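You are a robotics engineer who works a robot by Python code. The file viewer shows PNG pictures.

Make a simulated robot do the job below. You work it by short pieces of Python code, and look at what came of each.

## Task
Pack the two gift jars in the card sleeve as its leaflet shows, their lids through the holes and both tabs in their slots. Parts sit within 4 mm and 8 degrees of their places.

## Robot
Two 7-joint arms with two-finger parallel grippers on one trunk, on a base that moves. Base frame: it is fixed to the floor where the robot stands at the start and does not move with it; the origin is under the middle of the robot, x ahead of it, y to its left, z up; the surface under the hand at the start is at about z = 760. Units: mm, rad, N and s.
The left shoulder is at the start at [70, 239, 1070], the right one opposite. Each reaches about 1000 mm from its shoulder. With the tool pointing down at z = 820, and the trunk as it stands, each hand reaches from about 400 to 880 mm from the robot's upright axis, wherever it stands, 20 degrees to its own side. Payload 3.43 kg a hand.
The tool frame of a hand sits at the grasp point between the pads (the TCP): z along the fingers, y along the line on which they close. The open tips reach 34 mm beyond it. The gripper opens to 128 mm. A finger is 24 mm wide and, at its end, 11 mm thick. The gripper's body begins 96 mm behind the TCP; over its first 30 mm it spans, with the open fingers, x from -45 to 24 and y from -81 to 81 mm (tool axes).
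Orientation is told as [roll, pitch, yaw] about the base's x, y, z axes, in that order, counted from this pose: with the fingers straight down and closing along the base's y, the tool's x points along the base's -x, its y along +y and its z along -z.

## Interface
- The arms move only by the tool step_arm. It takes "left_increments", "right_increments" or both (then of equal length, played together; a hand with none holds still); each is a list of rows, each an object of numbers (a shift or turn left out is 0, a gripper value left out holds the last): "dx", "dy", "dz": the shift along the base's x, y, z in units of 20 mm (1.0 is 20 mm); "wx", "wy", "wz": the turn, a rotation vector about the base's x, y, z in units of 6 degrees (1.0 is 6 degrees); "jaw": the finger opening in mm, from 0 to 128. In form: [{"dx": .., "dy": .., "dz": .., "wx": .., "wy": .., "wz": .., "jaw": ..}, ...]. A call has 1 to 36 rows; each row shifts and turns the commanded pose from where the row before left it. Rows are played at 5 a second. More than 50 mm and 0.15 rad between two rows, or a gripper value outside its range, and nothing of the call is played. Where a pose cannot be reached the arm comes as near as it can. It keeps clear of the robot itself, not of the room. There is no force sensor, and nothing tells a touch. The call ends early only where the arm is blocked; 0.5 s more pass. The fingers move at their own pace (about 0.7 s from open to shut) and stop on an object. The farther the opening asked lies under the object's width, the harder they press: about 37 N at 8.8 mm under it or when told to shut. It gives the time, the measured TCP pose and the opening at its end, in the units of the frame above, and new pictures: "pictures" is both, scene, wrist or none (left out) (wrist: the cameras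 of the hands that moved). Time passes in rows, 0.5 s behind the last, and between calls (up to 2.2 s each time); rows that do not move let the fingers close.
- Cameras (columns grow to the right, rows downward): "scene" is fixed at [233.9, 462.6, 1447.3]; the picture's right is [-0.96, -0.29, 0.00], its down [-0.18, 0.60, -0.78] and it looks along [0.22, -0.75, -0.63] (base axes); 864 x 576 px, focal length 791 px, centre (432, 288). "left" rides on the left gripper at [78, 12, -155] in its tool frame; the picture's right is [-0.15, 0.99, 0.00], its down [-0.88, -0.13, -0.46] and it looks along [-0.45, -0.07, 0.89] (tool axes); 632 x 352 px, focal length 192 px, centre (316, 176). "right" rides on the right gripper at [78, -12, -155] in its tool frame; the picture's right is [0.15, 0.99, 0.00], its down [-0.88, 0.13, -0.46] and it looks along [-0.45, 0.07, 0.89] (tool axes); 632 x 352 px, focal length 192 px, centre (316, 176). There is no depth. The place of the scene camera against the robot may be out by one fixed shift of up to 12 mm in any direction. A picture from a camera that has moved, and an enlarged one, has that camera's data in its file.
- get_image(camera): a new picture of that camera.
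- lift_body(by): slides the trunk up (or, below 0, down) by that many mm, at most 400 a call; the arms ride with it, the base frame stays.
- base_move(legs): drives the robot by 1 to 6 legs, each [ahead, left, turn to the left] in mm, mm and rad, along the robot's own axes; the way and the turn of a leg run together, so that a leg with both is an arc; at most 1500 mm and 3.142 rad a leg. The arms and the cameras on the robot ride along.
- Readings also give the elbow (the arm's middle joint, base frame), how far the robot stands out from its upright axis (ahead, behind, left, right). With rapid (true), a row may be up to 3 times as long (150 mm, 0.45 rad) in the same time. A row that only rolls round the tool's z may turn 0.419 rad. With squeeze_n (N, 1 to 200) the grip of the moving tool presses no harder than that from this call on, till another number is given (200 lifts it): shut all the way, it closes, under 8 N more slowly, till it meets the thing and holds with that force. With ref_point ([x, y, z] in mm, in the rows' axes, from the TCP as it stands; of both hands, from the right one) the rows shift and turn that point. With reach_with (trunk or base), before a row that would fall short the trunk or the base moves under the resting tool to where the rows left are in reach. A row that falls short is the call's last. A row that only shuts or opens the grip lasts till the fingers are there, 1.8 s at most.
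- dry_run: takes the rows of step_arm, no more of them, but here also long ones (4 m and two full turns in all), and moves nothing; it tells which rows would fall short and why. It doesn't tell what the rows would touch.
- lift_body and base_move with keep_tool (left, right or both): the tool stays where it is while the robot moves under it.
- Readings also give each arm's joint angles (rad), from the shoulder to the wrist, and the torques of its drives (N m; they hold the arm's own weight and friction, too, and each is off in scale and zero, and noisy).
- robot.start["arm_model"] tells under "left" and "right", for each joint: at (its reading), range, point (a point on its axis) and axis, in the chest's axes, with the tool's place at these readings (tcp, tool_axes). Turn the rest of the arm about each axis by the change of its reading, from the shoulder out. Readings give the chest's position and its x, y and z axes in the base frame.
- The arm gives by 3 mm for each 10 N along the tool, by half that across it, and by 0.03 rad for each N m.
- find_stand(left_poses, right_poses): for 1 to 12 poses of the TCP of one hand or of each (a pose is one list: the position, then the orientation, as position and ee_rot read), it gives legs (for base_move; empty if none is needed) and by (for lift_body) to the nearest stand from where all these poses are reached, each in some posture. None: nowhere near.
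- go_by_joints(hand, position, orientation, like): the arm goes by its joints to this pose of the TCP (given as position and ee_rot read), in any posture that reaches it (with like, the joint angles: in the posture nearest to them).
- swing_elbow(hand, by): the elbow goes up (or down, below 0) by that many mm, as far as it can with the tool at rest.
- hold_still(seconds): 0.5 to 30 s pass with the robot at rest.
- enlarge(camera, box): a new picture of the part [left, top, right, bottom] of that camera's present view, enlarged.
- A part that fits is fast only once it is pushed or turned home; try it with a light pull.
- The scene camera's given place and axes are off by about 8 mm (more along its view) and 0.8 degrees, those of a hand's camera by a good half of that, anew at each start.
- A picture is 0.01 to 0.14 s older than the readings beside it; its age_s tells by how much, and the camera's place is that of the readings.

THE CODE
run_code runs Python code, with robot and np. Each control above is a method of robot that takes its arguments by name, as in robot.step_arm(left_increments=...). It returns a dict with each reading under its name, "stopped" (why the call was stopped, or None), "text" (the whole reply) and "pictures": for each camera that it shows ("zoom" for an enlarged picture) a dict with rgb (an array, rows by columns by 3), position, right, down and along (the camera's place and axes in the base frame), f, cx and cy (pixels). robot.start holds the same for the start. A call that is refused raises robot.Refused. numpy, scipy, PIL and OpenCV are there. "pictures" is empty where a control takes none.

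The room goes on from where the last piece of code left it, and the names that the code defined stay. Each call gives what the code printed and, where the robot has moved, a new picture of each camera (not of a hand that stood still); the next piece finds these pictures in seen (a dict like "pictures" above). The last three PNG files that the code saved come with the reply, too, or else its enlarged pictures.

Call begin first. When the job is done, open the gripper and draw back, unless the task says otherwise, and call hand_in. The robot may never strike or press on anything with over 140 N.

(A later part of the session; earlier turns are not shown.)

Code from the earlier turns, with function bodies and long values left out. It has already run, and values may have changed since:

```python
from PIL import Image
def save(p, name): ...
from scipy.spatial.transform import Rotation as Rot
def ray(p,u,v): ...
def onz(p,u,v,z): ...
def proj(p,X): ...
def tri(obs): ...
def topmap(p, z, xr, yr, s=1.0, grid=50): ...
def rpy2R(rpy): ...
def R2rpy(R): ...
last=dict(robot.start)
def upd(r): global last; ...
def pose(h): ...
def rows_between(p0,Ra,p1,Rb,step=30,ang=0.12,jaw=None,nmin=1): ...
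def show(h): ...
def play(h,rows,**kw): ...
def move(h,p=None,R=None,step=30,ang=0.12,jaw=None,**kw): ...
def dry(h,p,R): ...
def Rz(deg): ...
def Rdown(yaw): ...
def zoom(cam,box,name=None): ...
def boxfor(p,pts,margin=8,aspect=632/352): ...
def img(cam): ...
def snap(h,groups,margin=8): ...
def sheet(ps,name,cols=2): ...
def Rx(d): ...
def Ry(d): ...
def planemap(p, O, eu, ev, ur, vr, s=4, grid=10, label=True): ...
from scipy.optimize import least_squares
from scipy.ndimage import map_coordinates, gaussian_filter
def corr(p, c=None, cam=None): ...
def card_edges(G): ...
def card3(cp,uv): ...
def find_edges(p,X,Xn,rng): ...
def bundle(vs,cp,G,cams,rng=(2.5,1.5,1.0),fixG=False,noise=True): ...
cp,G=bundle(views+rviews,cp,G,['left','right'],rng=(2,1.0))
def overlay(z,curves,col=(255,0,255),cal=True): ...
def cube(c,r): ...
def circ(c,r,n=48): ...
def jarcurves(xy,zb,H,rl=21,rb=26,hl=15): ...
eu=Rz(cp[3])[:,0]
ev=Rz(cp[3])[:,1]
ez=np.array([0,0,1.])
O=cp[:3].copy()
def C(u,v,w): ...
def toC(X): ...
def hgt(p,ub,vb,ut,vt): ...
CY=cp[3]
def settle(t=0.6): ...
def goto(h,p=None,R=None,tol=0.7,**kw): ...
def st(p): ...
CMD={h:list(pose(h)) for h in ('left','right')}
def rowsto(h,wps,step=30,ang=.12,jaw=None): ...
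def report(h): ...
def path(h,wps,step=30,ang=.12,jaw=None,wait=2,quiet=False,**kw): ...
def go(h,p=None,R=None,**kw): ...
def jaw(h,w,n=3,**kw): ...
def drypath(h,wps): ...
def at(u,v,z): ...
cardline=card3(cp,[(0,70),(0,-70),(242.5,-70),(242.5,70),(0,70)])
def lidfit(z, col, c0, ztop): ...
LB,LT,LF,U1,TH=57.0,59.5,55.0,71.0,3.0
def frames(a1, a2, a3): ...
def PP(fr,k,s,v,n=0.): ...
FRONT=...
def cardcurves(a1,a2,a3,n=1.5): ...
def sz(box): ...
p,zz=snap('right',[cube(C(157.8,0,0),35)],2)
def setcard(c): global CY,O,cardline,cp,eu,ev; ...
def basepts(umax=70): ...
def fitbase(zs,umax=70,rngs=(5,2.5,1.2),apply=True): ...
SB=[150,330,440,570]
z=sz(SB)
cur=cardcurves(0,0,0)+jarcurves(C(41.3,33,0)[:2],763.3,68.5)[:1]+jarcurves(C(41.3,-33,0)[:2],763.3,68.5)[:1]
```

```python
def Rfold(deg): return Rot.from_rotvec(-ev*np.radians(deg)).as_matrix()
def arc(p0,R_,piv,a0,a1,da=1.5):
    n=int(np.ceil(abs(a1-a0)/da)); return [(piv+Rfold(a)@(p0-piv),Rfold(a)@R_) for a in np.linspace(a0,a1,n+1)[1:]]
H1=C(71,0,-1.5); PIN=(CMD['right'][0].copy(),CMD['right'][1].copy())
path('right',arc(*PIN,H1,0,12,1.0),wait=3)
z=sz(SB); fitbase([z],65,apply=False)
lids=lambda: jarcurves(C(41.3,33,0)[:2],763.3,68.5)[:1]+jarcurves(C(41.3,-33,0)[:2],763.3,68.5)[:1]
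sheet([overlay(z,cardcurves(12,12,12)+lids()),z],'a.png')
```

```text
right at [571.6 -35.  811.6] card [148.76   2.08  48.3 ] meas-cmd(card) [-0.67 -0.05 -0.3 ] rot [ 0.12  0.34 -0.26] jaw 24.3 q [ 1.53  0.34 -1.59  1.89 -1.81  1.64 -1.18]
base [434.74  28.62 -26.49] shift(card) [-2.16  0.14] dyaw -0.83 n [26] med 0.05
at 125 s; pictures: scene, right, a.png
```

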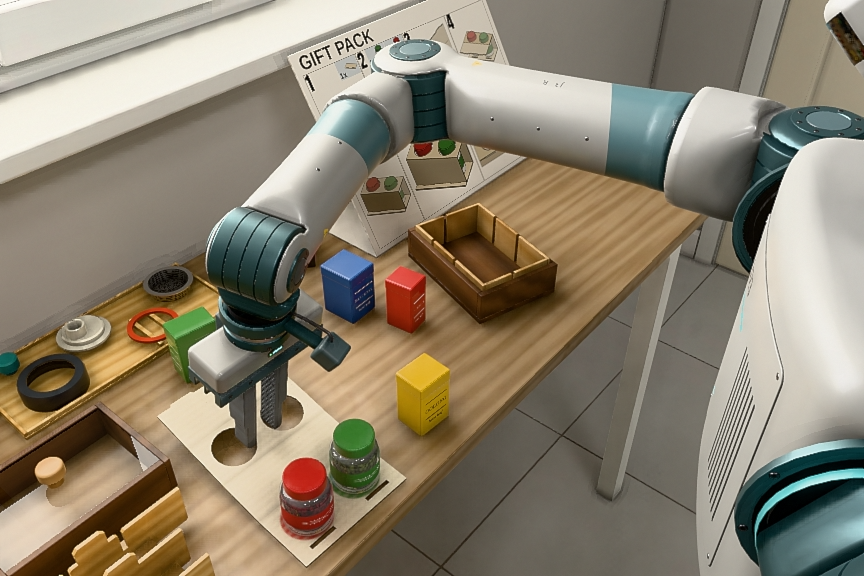

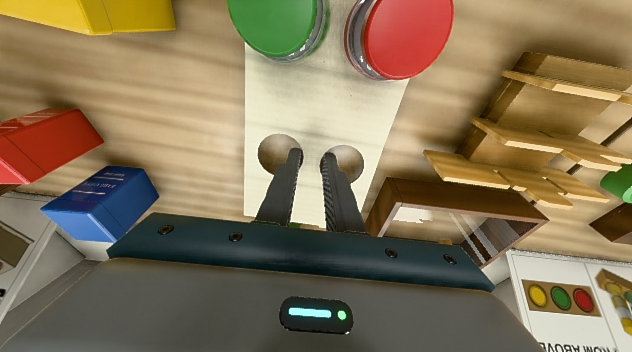

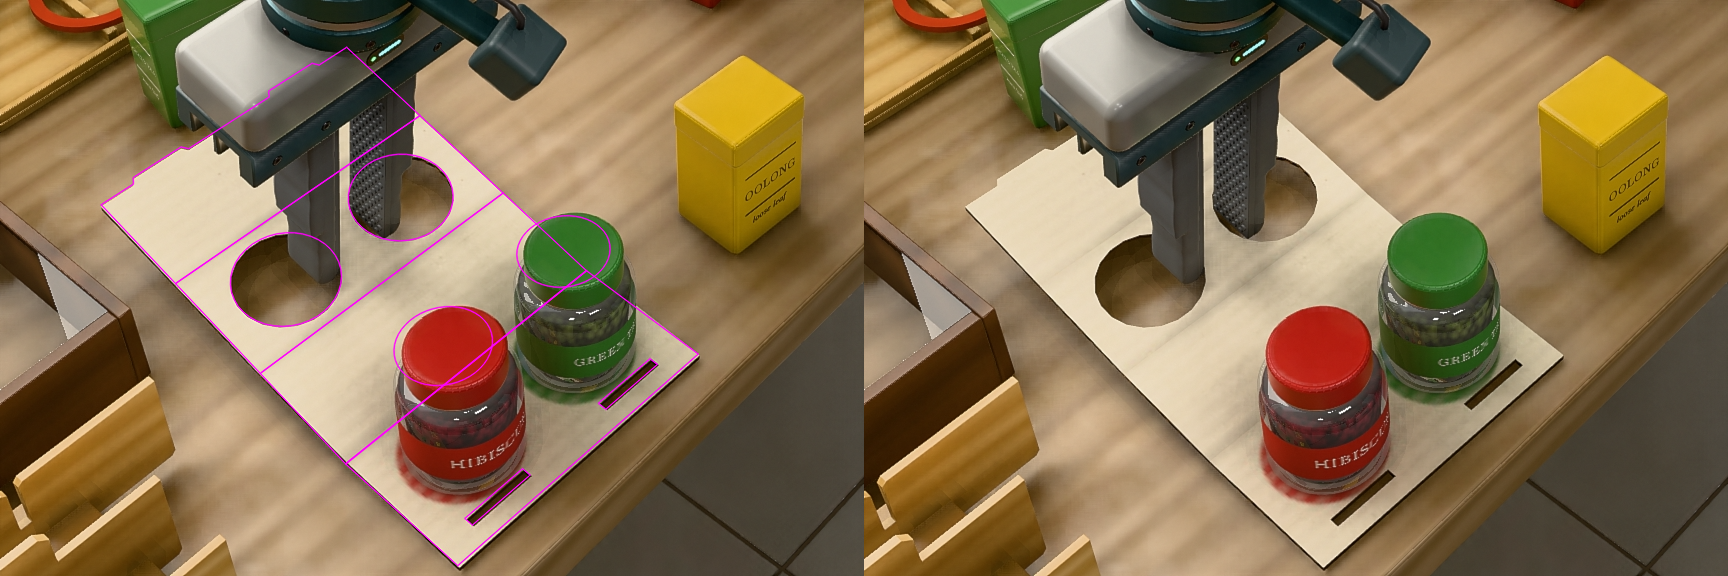

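```python
def find_edges(p,X,Xn,rng,hmin=135):
    if 'B' not in p:
        f=p['rgb'].astype(float); p['B']=gaussian_filter(0.5*f[...,2]+0.5*f[...,1],0.7)
    B=p['B']; a=proj(p,X); b=proj(p,Xn); out=[]
    sc=np.linalg.norm(b-a,axis=1); n=(b-a)/sc[:,None]
    for i in range(len(a)):
        r=rng*sc[i]; t=np.arange(-r-4,r+4,.25); q=a[i]+t[:,None]*n[i]
        if q.min()<2 or q[:,0].max()>B.shape[1]-3 or q[:,1].max()>B.shape[0]-3: continue
        prof=map_coordinates(B,[q[:,1]-.5,q[:,0]-.5],order=1)
        g=np.gradient(prof,t); g[(t<-r)|(t>r)]=0
        j=np.argmin(g)
        if -g[j]<6 or j<14 or j>len(t)-14: continue
        hi=prof[j-12]
        if hi<hmin: continue
        lo=prof[j:j+9].min(); m=(hi+lo)/2
        k=j-12+np.argmax(prof[j-12:j+9]<m)
        tt=t[k-1]+.25*(prof[k-1]-m)/(prof[k-1]-prof[k]+1e-9)
        out.append((i,*(a[i]+tt*n[i])))
    return np.array(out).reshape(-1,3)
fitbase([z],65,apply=False)
drypath('right',arc(*PIN,H1,12,85,10))
path('right',arc(*PIN,H1,12,45,1.5),wait=3)
z=sz(SB); fitbase([z],65,apply=False)
sheet([overlay(z,cardcurves(45,45,45)+lids()),z],'a.png')
```

```text
base [435.49  27.75 -25.69] shift(card) [-1.11 -0.32] dyaw -0.03 n [75] med 0.38
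8 right hand would fall short: row 8 (row 8: joint 2, 6 at its end (1 is at the shoulder); short by 16.0 mm and 0.157 rad; another posture of the arm reaches the last pose; with reach_with the robot looks for a place from which the rows are in reach)
right at [536.4 -15.5 844.8] card [108.58   4.41  81.5 ] meas-cmd(card) [-0.91  2.28 -1.74] rot [0.26 0.44 0.21] jaw 24.2 q [ 1.83  0.05 -1.98  2.14 -2.01  1.74 -0.62]
base [438.31  26.31 -28.97] shift(card) [ 2.06 -0.39] dyaw -3.3 n [33] med 0.2
at 130 s; pictures: scene, right, a.png
```

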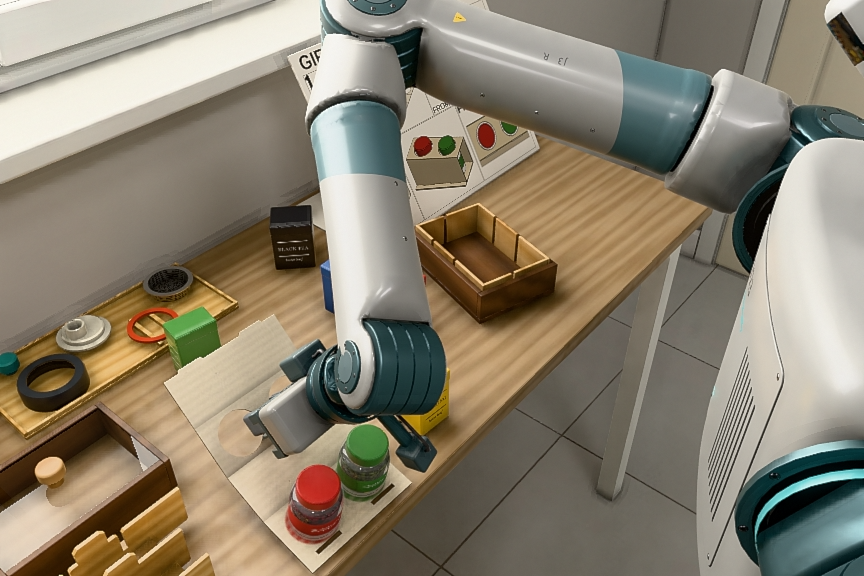

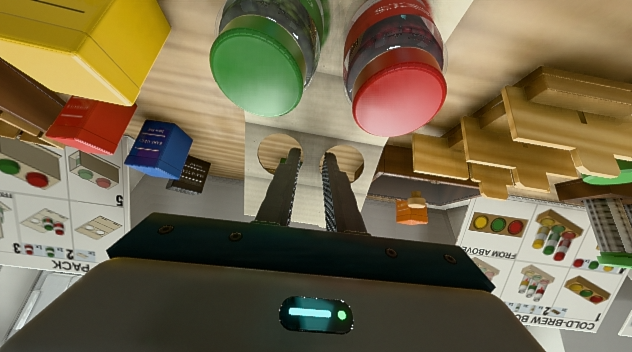

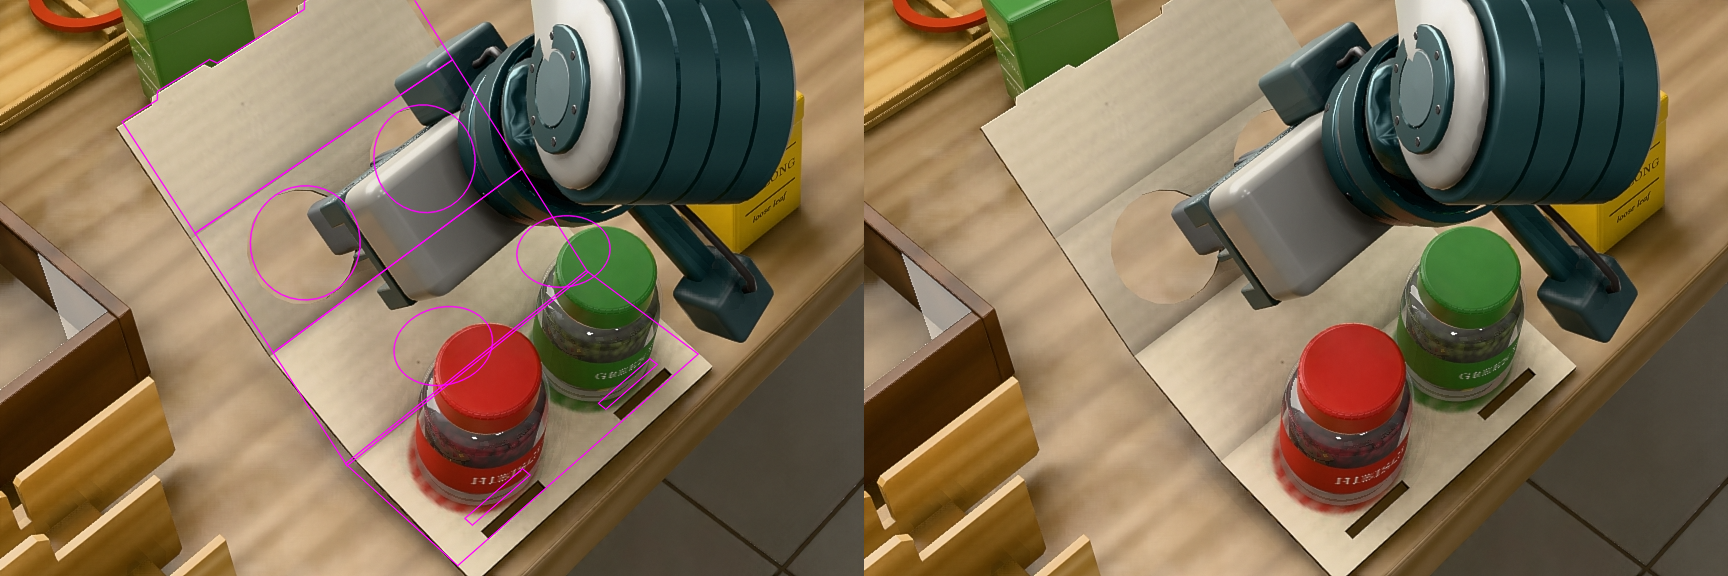

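```python
def chain(x):
    # x: du,dv,dyaw,a0,a1,a2,a3 ; returns function(k,s,v,n)->world
    R=Rz(CY+x[2]); o=C(x[0],x[1],0); P=np.array([0,-1.5]); fr=[]
    for a,L in zip(x[3:7],(U1,LB,LT,LF)):
        d=np.array([np.cos(np.radians(a)),np.sin(np.radians(a))]); fr.append((P,d,np.array([-d[1],d[0]]))); P=P+L*d
    def F(k,s,v,n=1.5):
        oo,d,nn=fr[k]; s=np.asarray(s,float); q=oo+s[...,None]*d+n*nn
        return o+q[...,0:1]*R[:,0]+np.asarray(v,float)[...,None]*R[:,1]+q[...,1:2]*ez
    return F
def curves(x,n=1.5):
    F=chain(x); cs=[]
    for k,L in ((0,U1),(1,LB),(2,LT)): cs.append(F(k,[0,L,L,0,0],[70,70,-70,-70,70],1.5 if k==0 else n))
    cs.append(F(3,FRONT[:,0],FRONT[:,1],n)); a=np.linspace(0,2*np.pi,40)
    for s in (1,-1):
        cs.append(F(2,29.75+24.1*np.cos(a),s*33+24.1*np.sin(a),n))
        cs.append(F(0,[9.5,14.1,14.1,9.5,9.5],s*np.array([22.1,22.1,53.9,53.9,22.1]),1.5))
    return cs
def fitpts(obs,x0,sd=(20,20,10,20,60,60,60)):
    x0=np.array(x0,float)
    def f(x):
        F=chain(x); return np.r_[np.concatenate([proj(corr(z),F(*m))-np.array(uv)-.5 for z,m,uv in obs]),(x-x0)/np.array(sd)]
    s=least_squares(f,x0,loss='soft_l1'); print('state',s.x,'rel',np.diff(s.x[3:]),'res',np.abs(s.fun[:-7]).max()); return s.x
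obs=[(z,(0,0,-70.1),(711,367)),(z,(1,0,70.1),(358,459)),(z,(2,0,70.1),(271,355)),(z,(3,0,70.1),(192,236)),(z,(3,55,70.1),(117,127)),(z,(0,9.5,53.9),(488,538)),(z,(0,9.5,-53.9),(670,374)),(z,(3,58,25),(207,65))]
x=fitpts(obs,[-8,0,0,8,35,45,45])
sheet([overlay(z,curves(x))],'a.png',1)
```

```text
state [-9.58  0.56  0.14 12.52 24.06 44.48 41.66] rel [11.54 20.42 -2.81] res 2.621852255931458
at 130 s; pictures: a.png
```

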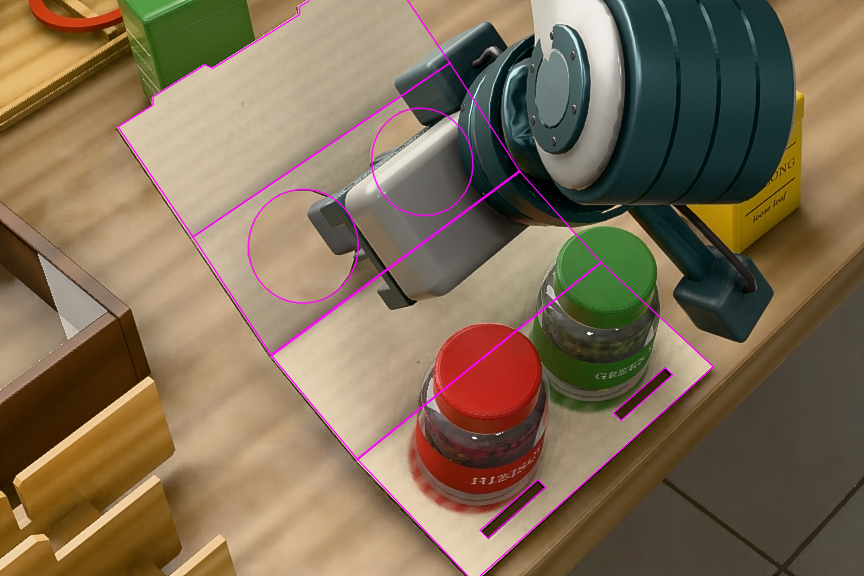

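```python
def panelT(x,k):
    F=chain(x); o=F(k,0.,0.,0.); return o,np.stack([F(k,1.,0.,0.)-o,F(k,0.,1.,0.)-o,F(k,0.,0.,1.)-o],1)
def relof(x,k,p,R): o,M=panelT(x,k); return (M.T@(p-o),M.T@R)
def handof(x,k,rel): o,M=panelT(x,k); return (o+M@rel[0],M@rel[1])
relP=relof(np.zeros(7),2,*PIN); print(relP[0])
xa=np.array([-9.58,0,0,12.5,24.06,45,45]); print(handof(xa,2,relP)[0]-CMD['right'][0])
off=CMD['right'][0]-handof(xa,2,relP)[0]
xb=np.array([1,0,0,0,8,24,24.])
wps=[]
for t in np.linspace(0,1,22)[1:]:
    p,R=handof(xa+(xb-xa)*t,2,relP); wps.append((p+off*(1-t),R))
path('right',wps,wait=3)
z=sz(SB); fitbase([z],65,apply=False)
sheet([overlay(z,curves(xb)+lids()),z],'a.png')
```

```text
[30.13  2.13 32.7 ]
[ 0.43 -0.21 -1.7 ]
right at [565.1 -31.5 810. ] card [141.38   2.42  46.7 ] meas-cmd(card) [-1.29  0.29 -1.86] rot [0.   0.29 0.18] jaw 24.2 q [ 1.75  0.24 -1.9   1.99 -1.87  1.48 -0.95]
base [436.5   27.42 -25.22] shift(card) [-0.05 -0.18] dyaw 0.45 n [68] med 0.05
at 135 s; pictures: scene, right, a.png
```

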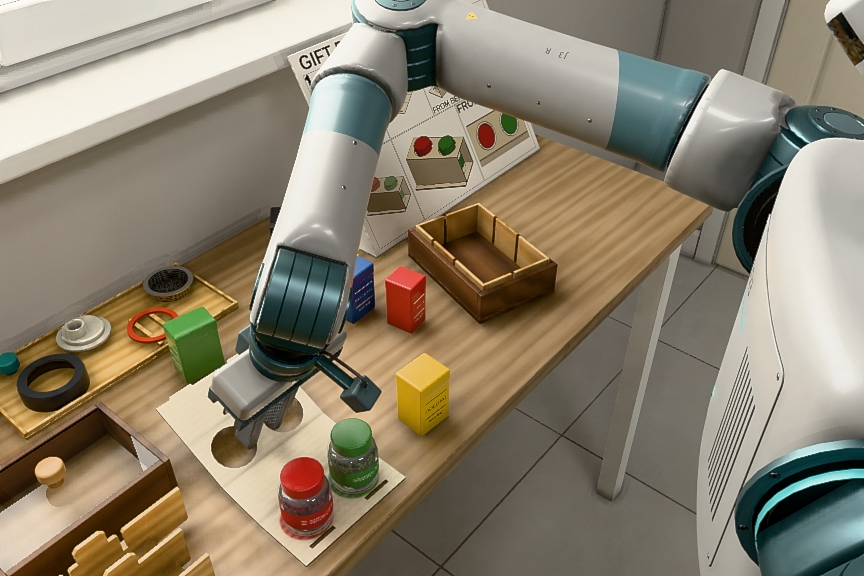

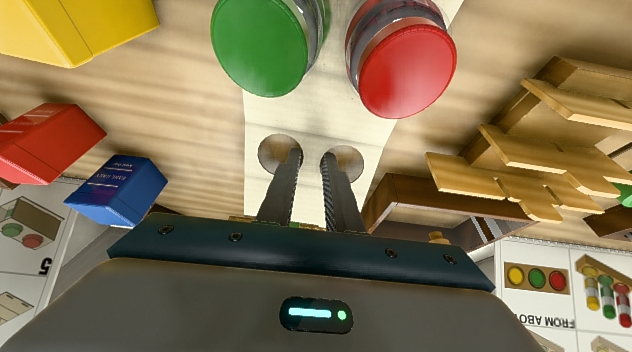

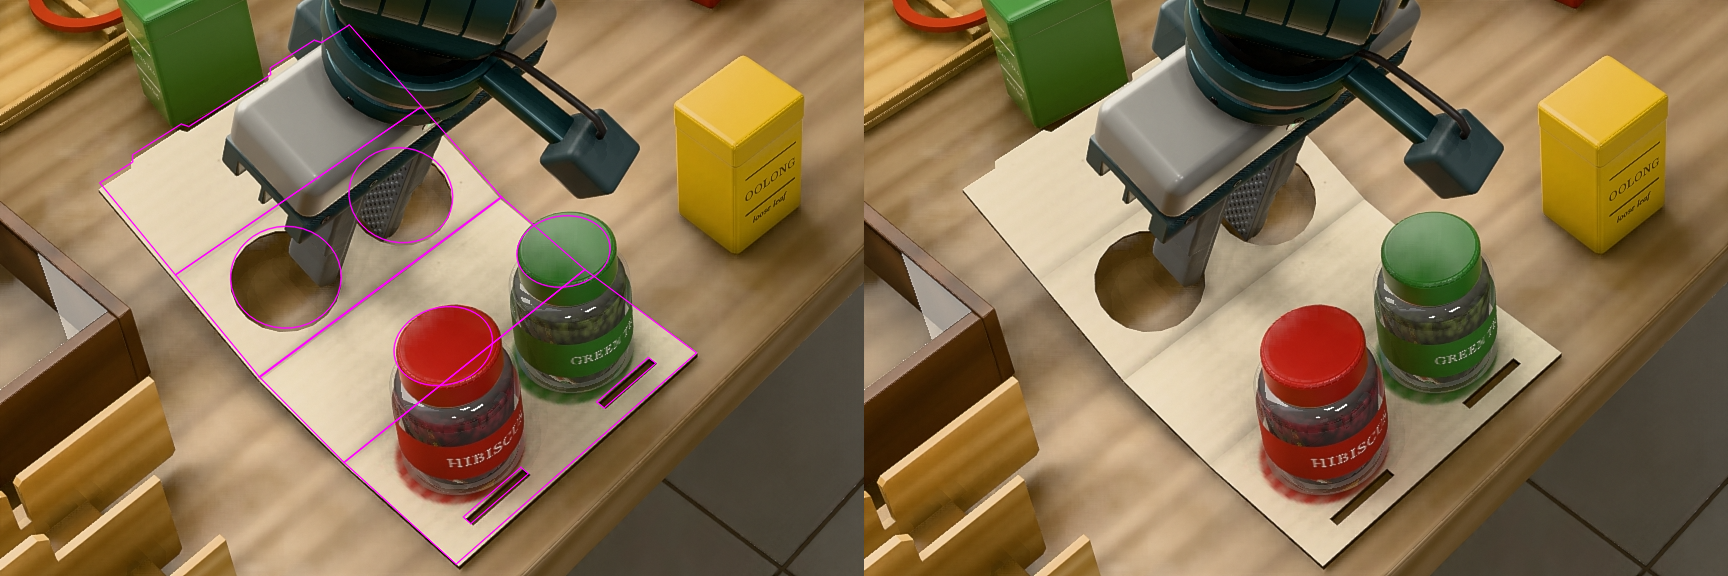

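```python
jaw('right',40,n=5)
p,R=CMD['right']
path('right',[(p-R[:,2]*30,R),(at(130,0,900),Rdown(CY-90))],step=12,wait=4)
z=sz(SB); fitbase([z],65)
p,zz=snap('right',[np.vstack([cube(C(41.3,0,35),55)]),cube(C(170,0,20),70)],2)
for col,v in (('r',33),('g',-33)):
    c,r_,e_=lidfit(zz[0],col,C(41.3,v,0),763.3+68.5); print(col,toC([*c,0]),r_,e_)
sheet([overlay(z,curves(np.zeros(7))+lids()),z],'a.png'); sheet(zz,'b.png')
```

```text
right at [565.4 -31.9 810.1] card [141.83   2.19  46.8 ] meas-cmd(card) [-0.85  0.06 -1.76] rot [-0.09  0.33  0.13] jaw 40.2 q [ 1.75  0.24 -1.9   1.99 -1.87  1.48 -0.95]
right at [553.6 -25.9 897.6] card [128.59   2.48 134.3 ] meas-cmd(card) [-1.41  2.48 -2.4 ] rot [0.1  0.21 0.1 ] jaw 40.2 q [ 1.78  0.35 -1.67  1.81 -1.38  1.5   0.32]
base [436.59  27.38 -25.2 ] shift(card) [ 0.05 -0.17] dyaw 0.47 n [74] med 0.06
r [  40.12   30.69 -763.3 ] 20.818415524801445 0.05599854847114116
g [  41.23  -35.81 -763.3 ] 20.80201852576018 0.0986820194208331
at 141 s; pictures: scene, right, a.png, b.png
```

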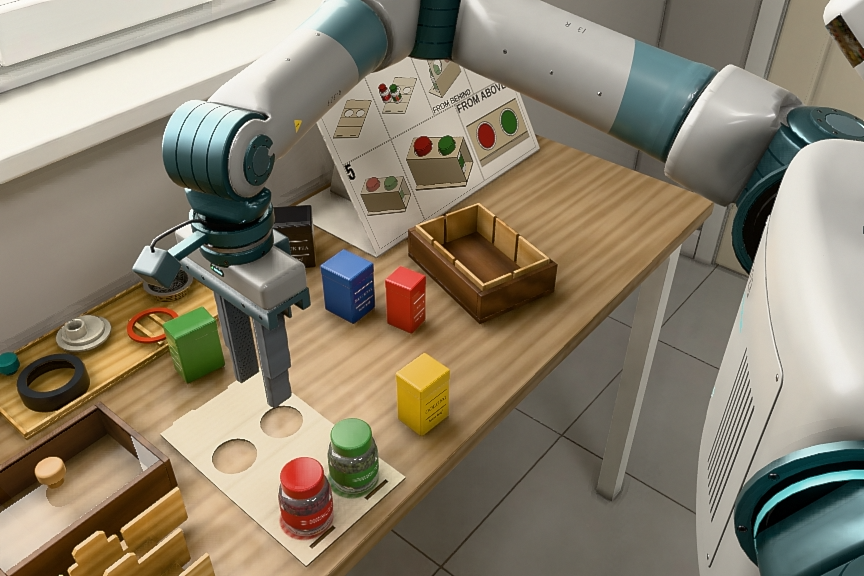

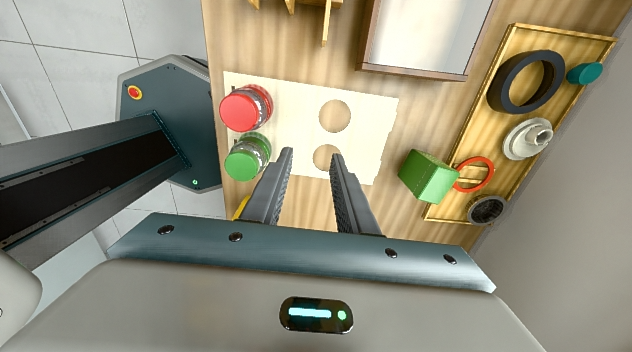

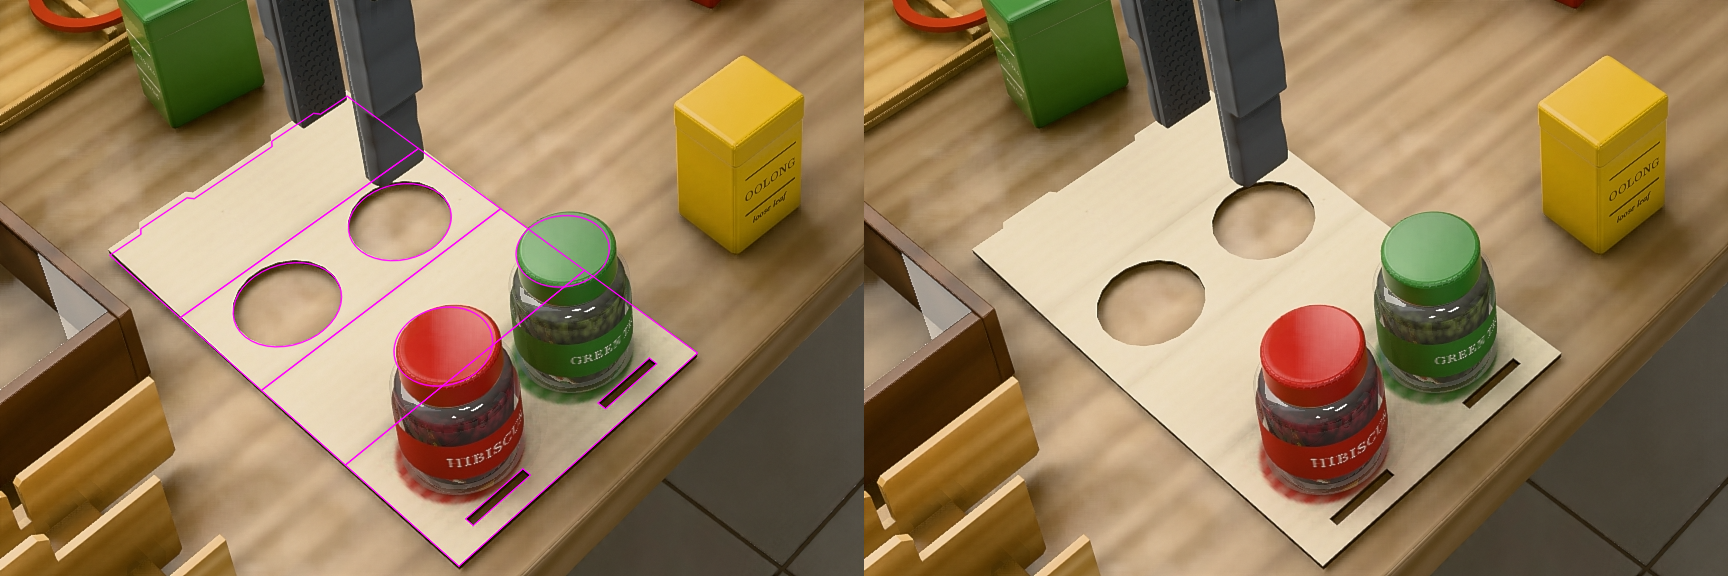

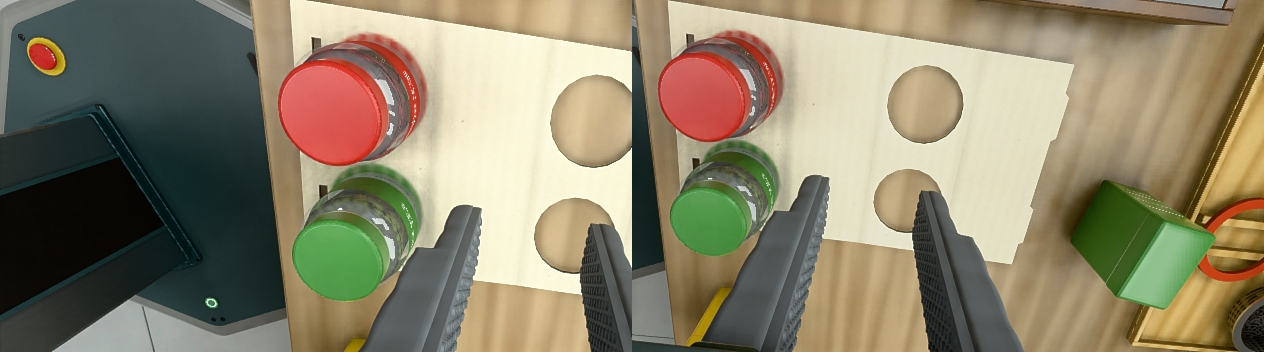

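```python
def jarpos(h='right',cols=(('r',33),('g',-33))):
    p,zz=snap(h,[cube(C(41.3,0,35),58)],2); c0=fitbase([zz[0]],70,rngs=(2.5,1.2),apply=False)
    out={}
    for col,v in cols:
        c,r_,e_=lidfit(zz[0],col,C(41.3,v,0),763.3+68.5); d=Rz(c0[2]).T@np.r_[c-c0[:2],0]; out[col]=d[:2]; print(col,'on card',d[:2],round(r_,2),round(e_,2))
    return out,zz[0]
def servo(h,p,R=None,n=2,tol=.5,axes=(1,1,1)):
    for i in range(n):
        e=(np.asarray(p)-pose(h)[0])*np.array(axes)
        if np.linalg.norm(e)<tol: break
        go(h,CMD[h][0]+0.7*e,R,wait=2,quiet=True)
    report(h)
go('right',at(42.5,-1,890),Rdown(CY-90),jaw=100,wait=4)
J,zj=jarpos()
def reseat(cur,tgt):
    go('right',at(cur[0]+1.3,cur[1]-.5,885),jaw=70,wait=1,quiet=True)
    go('right',at(cur[0]+1.3,cur[1]-.5,808),step=14,wait=3,quiet=True)
    servo('right',at(cur[0],cur[1],806),axes=(1,1,0))
    jaw('right',56,n=2,squeeze_n=22); jaw('right',0,n=7); settle(1.0)
    p0=pose('right')[0]; c0=CMD['right'][0].copy(); d=(tgt[0]-cur[0])*eu+(tgt[1]-cur[1])*ev
    path('right',[(c0+[0,0,5],None),(c0+d+[0,0,5],None)],step=2,wait=2,quiet=True)
    servo('right',p0+d,axes=(1,1,0))
    c1=CMD['right'][0].copy(); go('right',[c1[0],c1[1],c0[2]-.3],step=1.2,wait=3); print('moved',toC(pose('right')[0])-toC(p0))
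    jaw('right',70,n=5); c1=CMD['right'][0].copy()
    go('right',[c1[0],c1[1],885],step=14,wait=1,quiet=True)
reseat(J['g'],(41.3,-33))
go('right',at(42.5,-1,890),Rdown(CY-90),jaw=100,wait=4)
J,zj=jarpos(); save(zj,'a.png')
```

```text
right at [474.1  11.9 886.4] card [ 40.53   1.96 123.1 ] meas-cmd(card) [-1.97  2.96 -3.6 ] rot [0.02 0.18 0.09] jaw 99.8 q [ 1.78  0.28 -1.66  2.   -1.4   1.46  0.57]
base [435.71  27.72 -25.08] shift(card) [-0.94 -0.07] dyaw 0.12 n [67] med 0.07
r on card [41.06 31.22] 20.82 0.1
g on card [ 42.16 -35.16] 20.77 0.05
right at [459.4 -23.5 806.9] card [ 42.3  -36.33  43.6 ] meas-cmd(card) [-0.38 -0.25 -1.1 ] rot [-0.21  0.1   0.15] jaw 69.8 q [ 1.69  0.35 -1.77  2.11 -1.55  1.38  0.61]
right at [459.4 -22.6 805.9] card [ 41.92 -35.52  42.6 ] meas-cmd(card) [-0.76  0.56 -2.1 ] rot [-0.31  0.15  0.15] jaw 55.4 q [ 1.69  0.35 -1.77  2.1  -1.55  1.38  0.61]
right at [459.5 -23.  805.8] card [ 42.18 -35.83  42.5 ] meas-cmd(card) [-0.5   0.24 -2.2 ] rot [-0.31  0.15  0.15] jaw 51.0 q [ 1.69  0.35 -1.77  2.1  -1.55  1.38  0.61]
right at [459.3 -20.5 811.4] card [ 40.93 -33.66  48.1 ] meas-cmd(card) [-0.89  0.26 -1.6 ] rot [-0.31  0.15  0.15] jaw 51.0 q [ 1.7   0.34 -1.76  2.1  -1.54  1.39  0.61]
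right at [459.9 -21.7 805.8] card [ 41.99 -34.49  42.5 ] meas-cmd(card) [ 0.16 -0.57 -1.9 ] rot [-0.31  0.15  0.15] jaw 51.0 q [ 1.69  0.34 -1.77  2.1  -1.55  1.38  0.61]
moved [-0.19  1.35  0.  ]
right at [459.2 -21.2 807.8] card [ 41.14 -34.33  44.5 ] meas-cmd(card) [-0.68 -0.42  0.1 ] rot [ 0.1  -0.05  0.15] jaw 70.1 q [ 1.69  0.35 -1.76  2.11 -1.56  1.38  0.62]
right at [475.1   9.4 889.1] card [ 42.5    0.12 125.8 ] meas-cmd(card) [ 0.    1.12 -0.9 ] rot [0.15 0.06 0.15] jaw 100.3 q [ 1.79  0.29 -1.66  2.   -1.39  1.45  0.56]
base [436.28  27.29 -25.15] shift(card) [-0.24 -0.21] dyaw 0.05 n [68] med 0.07
r on card [40.96 31.15] 20.85 0.06
g on card [ 42.31 -33.06] 20.8 0.09
at 159 s; pictures: scene, right, a.png
```

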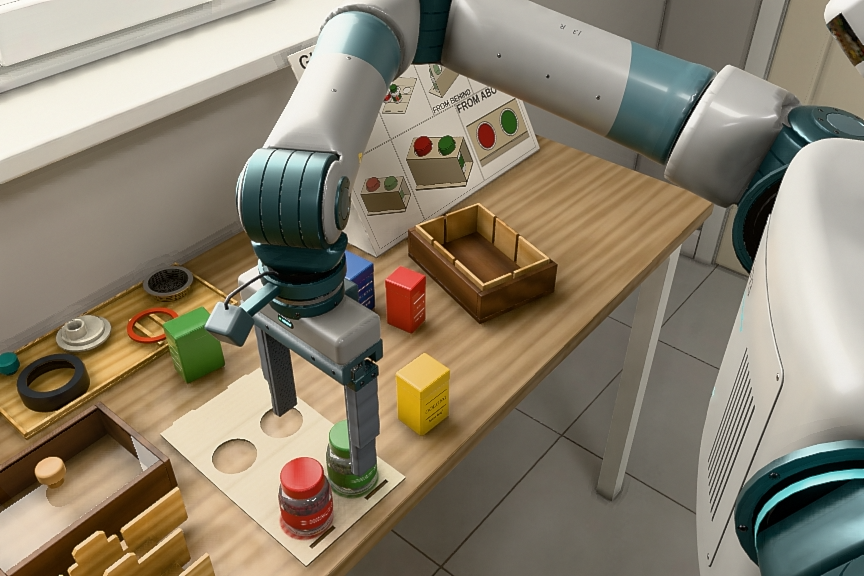

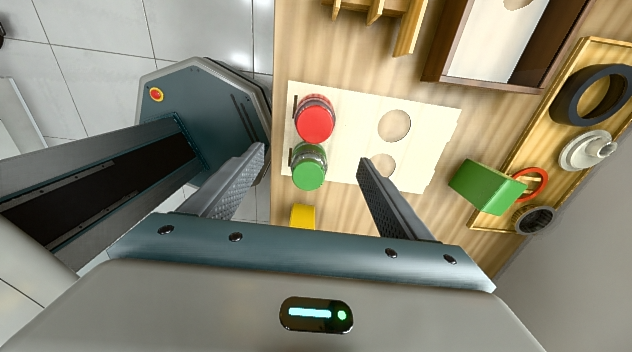

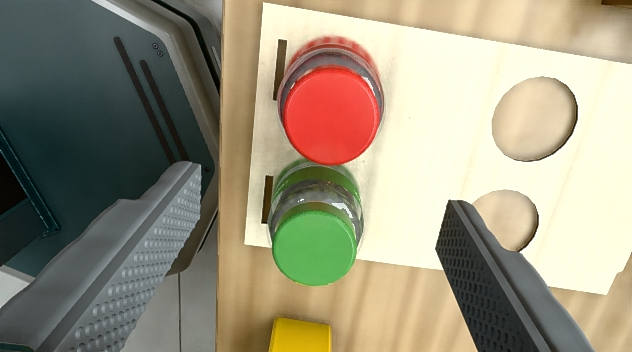

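```python
reseat(J['r']-[0.4,0],(41.2,33.0))
go('right',at(42.5,-1,890),Rdown(CY-90),jaw=100,wait=4)
J,zj=jarpos()
rk=cube(C(100,200,40),90)
a=zoom('right',[230,0,500,110]); a['hand']='right'
b=sz([0,380,260,576])
Image.fromarray(overlay(b,[[C(u,v,w)] for u in (50,100,140) for v in (130,) for w in (-3,37,77)])).save('b.png')
save(a,'a.png')
```

```text
right at [486.6  38.2 806.4] card [40.65 31.08 43.1 ] meas-cmd(card) [-1.52 -0.09 -1.6 ] rot [-0.18 -0.11  0.2 ] jaw 70.2 q [ 1.69  0.2  -1.76  1.92 -1.52  1.38  0.57]
right at [486.2  40.1 806.4] card [39.48 32.63 43.1 ] meas-cmd(card) [-2.69  1.46 -1.6 ] rot [-0.31  0.15  0.2 ] jaw 56.0 q [ 1.69  0.2  -1.76  1.92 -1.52  1.38  0.56]
right at [487.7  38.9 806.3] card [41.34 32.18 43.  ] meas-cmd(card) [-0.82  1.01 -1.7 ] rot [-0.21  0.1   0.2 ] jaw 50.6 q [ 1.69  0.2  -1.76  1.92 -1.52  1.38  0.56]
right at [489.1  39.9 810.5] card [42.18 33.68 47.2 ] meas-cmd(card) [-0.26  0.12 -2.5 ] rot [-0.21  0.1   0.2 ] jaw 50.6 q [ 1.69  0.2  -1.75  1.91 -1.51  1.38  0.56]
right at [488.6  41.1 806.2] card [41.22 34.55 42.9 ] meas-cmd(card) [-1.23  1.   -1.5 ] rot [-0.21  0.1   0.2 ] jaw 50.6 q [ 1.68  0.2  -1.76  1.91 -1.52  1.38  0.56]
moved [-0.12  2.37 -0.1 ]
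right at [488.   40.9 805.8] card [40.76 34.12 42.5 ] meas-cmd(card) [-1.68  0.56 -1.9 ] rot [-0.31  0.15  0.2 ] jaw 69.6 q [ 1.68  0.2  -1.76  1.91 -1.52  1.38  0.56]
right at [473.2  10.7 889.3] card [ 40.23   0.49 126.  ] meas-cmd(card) [-2.27  1.49 -0.7 ] rot [-0.21  0.1   0.2 ] jaw 99.5 q [ 1.8   0.28 -1.66  2.   -1.39  1.46  0.57]
base [435.51  27.39 -25.22] shift(card) [-0.98 -0.45] dyaw -0.02 n [70] med 0.08
r on card [41.92 33.86] 20.81 0.07
g on card [ 42.29 -32.81] 20.8 0.02
at 176 s; pictures: scene, b.png, a.png
```

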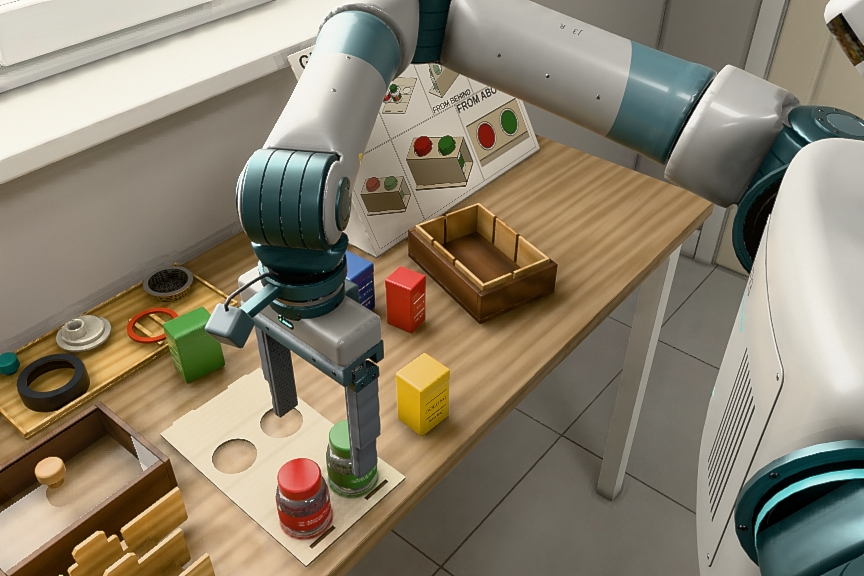

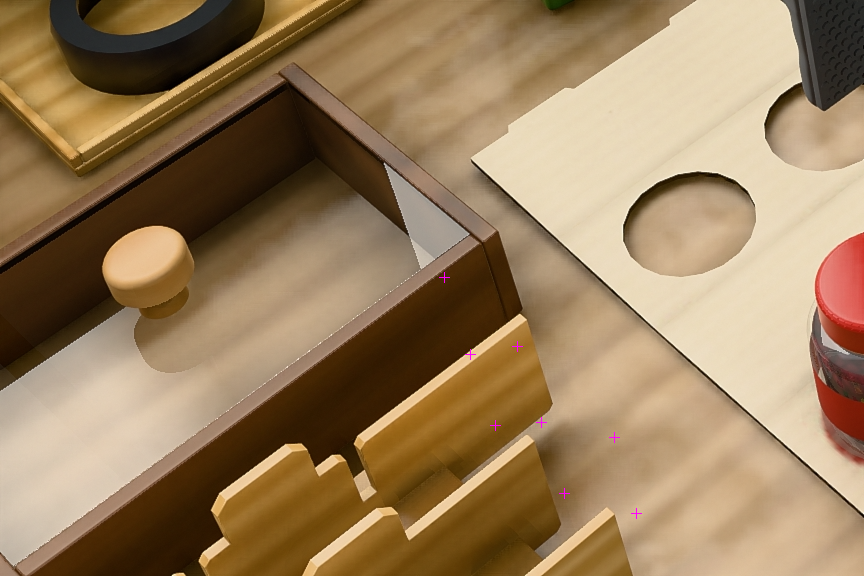

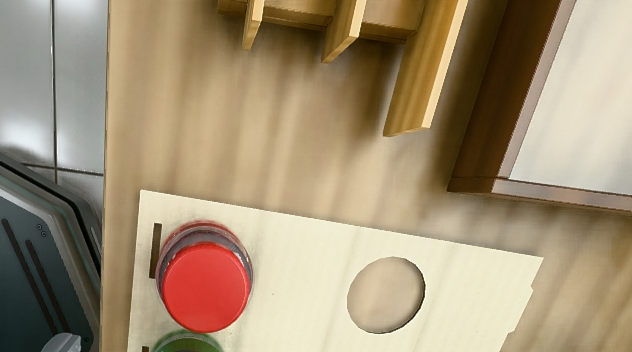

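```python
for s_,r_ in (((522,318),(428,127)),((528,438),(358,36)),((610,510),(260,21)),((497,232),(495,194))):
    X,e=tri([(corr(b),*s_),(corr(a),*r_)]); print(toC(X),e)
o,d=ray(corr(b),300,446); 
for t in (600,620,640,660,680): print(toC(o+d*t))
# obstacles in the first card frame (fixed), heights over the card's top
O0=np.array([434.7,24.13,763.3]); Rc0=Rz(-23.62)
OBS={'table':([-18,420],[-760,300],[-33,-3.3]),'yellow':([18,64],[-168,-121],[-3,72]),'redtin':([142,190],[-280,-238],[-3,77]),'blue':([212,268],[-262,-205],[-3,75]),
 'greentin':([280,330],[-62,0],[-3,70]),'box':([172,315],[95,285],[-3,47]),'knob':([225,265],[175,215],[40,72]),'rack':([35,145],[135,285],[-3,55]),'racklong':([125,145],[112,300],[-3,55]),'racktab':([35,145],[185,250],[-3,78]),
 'crate':([50,260],[-530,-320],[-3,60]),'black':([320,385],[-300,-240],[-3,85]),'table2':([-60,500],[312,1200],[-33,0]),'lids2':([0,260],[350,480],[0,60])}
def boxpts(x,y,z,s=6):
    g=[np.linspace(a,b,max(2,int(abs(b-a)/s)+1)) for a,b in (x,y,z)]; P=np.stack(np.meshgrid(*g,indexing='ij'),-1).reshape(-1,3)
    lo=P.min(0);hi=P.max(0); return P[((P==lo)|(P==hi)).any(1)]
def cylpts(r,z0,z1,s=8):
    a=np.linspace(0,2*np.pi,int(2*np.pi*r/s),endpoint=False); return np.array([[r*np.cos(t),r*np.sin(t),z] for z in np.linspace(z0,z1,int(abs(z1-z0)/s)+1) for t in a])
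def handparts(h,w):
    sg=1 if h=='left' else -1
    fing=np.vstack([boxpts((-12,12),(s*w/2,s*(w/2+11)),(0,34),3) for s in (1,-1)]+[boxpts((-14,14),(s*w/2,s*(w/2+21)),(-96,0),5) for s in (1,-1)])
    body=np.vstack([boxpts((-45,24),(-81,81),(-126,-96)),boxpts((-40,30),(-70,70),(-165,-126)),cylpts(46,-240,-165),boxpts((-75,-40),(-25,25),(-205,-140))])
    cam=np.vstack([boxpts((58,105),(sg*12-24,sg*12+24),(-190,-145)),boxpts((40,80),(sg*10-12,sg*10+12),(-205,-175))])
    u=np.random.RandomState(0).randn(500,3); wr=u/np.linalg.norm(u,axis=1)[:,None]*62+[0,0,-240]
    return {'fing':fing,'body':body,'cam':cam,'wrist':wr}
_hp={}
def handpts(h,p,R,w):
    k=(h,round(w)); 
    if k not in _hp:_hp[k]=handparts(h,w)
    return {n:p+P@R.T for n,P in _hp[k].items()}
def dbox(P,b):
    Q=(P-O0)@Rc0; b=np.array(b,float); d=np.maximum(b[:,0]-Q,Q-b[:,1]); return (np.linalg.norm(np.maximum(d,0),axis=1)+np.minimum(d.max(1),0)).min()
def djar(P,v):
    Q=toC(P); r=np.hypot(Q[:,0]-41.5,Q[:,1]-v); out=[]
    for R_,z0,z1 in ((25.7,0,52),(21,52,68.5)):
        a=r-R_; b=np.maximum(z0-Q[:,2],Q[:,2]-z1); out.append((np.hypot(np.maximum(a,0),np.maximum(b,0))+np.minimum(np.maximum(a,b),0)).min())
    return min(out)
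def dpanel(P,x,k):
    o,M=panelT(x,k); Q=(P-o)@M; L=(U1,LB,LT,LF+3)[k]; d=np.maximum(np.array([0,-70,-1.5])-Q,Q-np.array([L,70,1.5])); return (np.linalg.norm(np.maximum(d,0),axis=1)+np.minimum(d.max(1),0)).min()
from scipy.spatial import cKDTree
def clear(h,p,R,w,x=None,other=None,lim=25):
    H=handpts(h,p,R,w); out=[]
    for n,P in H.items():
        for k,b in OBS.items(): out.append((dbox(P,b),n,k))
        out+= [(djar(P,33),n,'Rjar'),(djar(P,-33),n,'Gjar')]
        if x is not None: out+=[(dpanel(P,x,k),n,'p%d'%k) for k in range(4)]
        if other is not None:
            for m,Q in handpts(*other).items(): out.append((cKDTree(Q).query(P)[0].min(),n,'o_'+m))
    return ' '.join('%s/%s:%.0f'%(n,k,d) for d,n,k in sorted(out) if d<lim)
def toolR(z,x):
    z=np.array(z,float); z/=np.linalg.norm(z); x=np.array(x,float); x-=z*(x@z); x/=np.linalg.norm(x); return np.stack([x,np.cross(z,x),z],1)
def cv(u,v,w): return u*eu+v*ev+w*ez
el=np.radians(30); RA=toolR(cv(0,-np.cos(el),-np.sin(el)),ez)
def tcp_from(R,tool_pt,world): return world-R@np.array(tool_pt,float)
pA=tcp_from(RA,(-12,0,34),C(41.9,42,68.5))
for th in (0,20,35,45,55,65,75):
    x=np.array([0,0,0,0,th,th,th]); pB,RB=handof(x,2,(np.array([29.7,0,32.5]),relP[1]))
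    print(th,'A:',clear('left',pA,RA,0,x,('right',pB,RB,24)),'| B:',clear('right',pB,RB,24))
print(pA,R2rpy(RA))
drypath('left',[(pA+[0,0,120]-RA[:,2]*60,RA),(pA+[0,0,20],RA),(pA,RA)])
```

```text
[127.56 114.77  51.88] [0.3167036426753229, 0.316703642675359]
[ 87.35 140.34  52.04] [0.23607784202945267, 0.23607784202965604]
[ 46.88 138.82  52.45] [0.21464861778949804, 0.21464861778944755]
[176.55  94.97  37.74] [0.09016342411359449, 0.09016342411352886]
[  3.04 222.07 220.1 ]
[ 15.44 219.06 204.7 ]
[ 27.84 216.06 189.3 ]
[ 40.24 213.06 173.9 ]
[ 52.64 210.05 158.5 ]
0 A: fing/Rjar:0 body/racktab:23 | B: fing/table:0
20 A: fing/Rjar:0 body/racktab:23 | B: 
35 A: fing/Rjar:0 fing/o_body:15 body/racktab:23 | B: 
45 A: fing/Rjar:0 fing/o_body:10 fing/o_fing:18 body/racktab:23 | B: 
55 A: fing/Rjar:0 fing/o_fing:6 fing/o_body:17 body/racktab:23 | B: fing/Rjar:19 fing/Gjar:21
65 A: fing/Rjar:0 fing/o_fing:1 body/racktab:23 | B: fing/Rjar:12 fing/Gjar:14
75 A: fing/Rjar:0 fing/o_fing:1 body/racktab:23 | B: fing/Rjar:8 fing/Gjar:9
[502.36  68.76 859.19] [0.   1.05 1.13]
4 every row is in reach
at 176 s; pictures: scene
```

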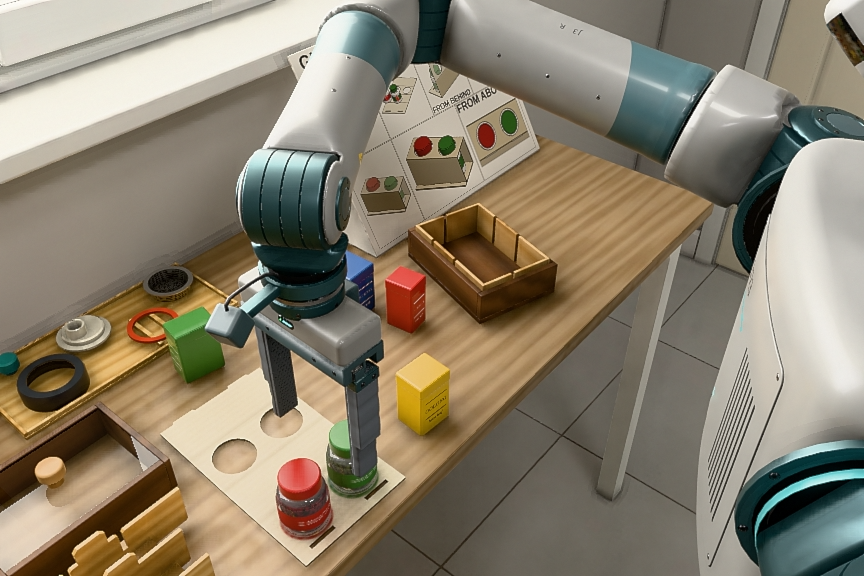

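```python
CMD['right'][0]=CMD['right'][0]+cv(-1.2,0.6,-1.2)
path('right',[(at(157.8,0,890),Rdown(CY)),(at(157.8,0,815),None)],jaw=46,step=18,wait=2)
CMD['left']=list(pose('left'))
pA=tcp_from(RA,(-12,0,34),C(41.9,45,68.5))
wps=[(pA+[0,0,110]-RA[:,2]*80,RA),(pA+[0,0,15]-RA[:,2]*40,RA),(pA+[0,0,10],RA)]
if drypath('left',wps):
    path('left',wps[:1],step=22,ang=.1,jaw=0,squeeze_n=20,wait=2)
    path('left',wps[1:],step=12,wait=4)
z=sz([200,400,420,570]); save(z,'a.png'); print(last['text'])
```

```text
right at [579.4 -40.5 815.5] card [158.12  -0.63  52.2 ] meas-cmd(card) [ 0.32 -0.63  0.5 ] rot [ 0.07  0.16 -0.07] jaw 46.3 q [ 1.62  0.37 -1.67  1.76 -1.54  1.48 -1.32]
4 every row is in reach
left at [ 533.7  131.9 1005.9] card [ 43.37 135.92 242.6 ] meas-cmd(card) [ 1.47 -1.81 -3.29] rot [-0.13  0.25  0.1 ] jaw 17.9 q [ 1.7   0.87 -1.6   1.71  2.66 -1.25  1.84]
left at [503.9  71.4 866.8] card [ 42.17  68.49 103.5 ] meas-cmd(card) [ 0.27  0.04 -2.39] rot [-0.19  0.37  0.12] jaw 0.2 q [ 1.44  0.81 -1.61  1.83  2.47 -1.01  1.8 ]
clock: 188.3
left_position: [503.9, 71.4, 866.8]
left_ee_rot: [0.009, 1.053, 1.141]
left_opening: 0.2
left_joint angles: [1.445, 0.806, -1.611, 1.831, 2.47, -1.009, 1.796]
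left_joint torques: [25.47, 2.71, 7.03, -0.06, 0.86, 0.31, 0.13]
left_elbow: [386.5, 524.9, 1026.3]
right_position: [579.3, -40.1, 815.5]
right_ee_rot: [0.0, 0.003, -0.441]
right_opening: 46.3
right_joint angles: [1.618, 0.372, -1.67, 1.761, -1.545, 1.48, -1.316]
right_joint torques: [27.52, 0.63, 12.35, 0.49, 0.07, -0.04, -0.17]
right_elbow: [480.9, -366.2, 1084.1]
left joints allow a turn about the tool's z of: [5.236, -1.571]
trunk travel left (down, up): [-545.0, 395.0]
robot x, y, heading: [2.5, 1.2, 0.003]
stands out: [654.0, 299.0, 600.0, 429.0]
chest position: [5.1, 1.8, 1066.8]
chest axes: [[1.0, 0.0, -0.0045], [0.0, 1.0, -0.0008], [0.0045, 0.0008, 1.0]]
at 188 s; pictures: scene, right, left, a.png
```

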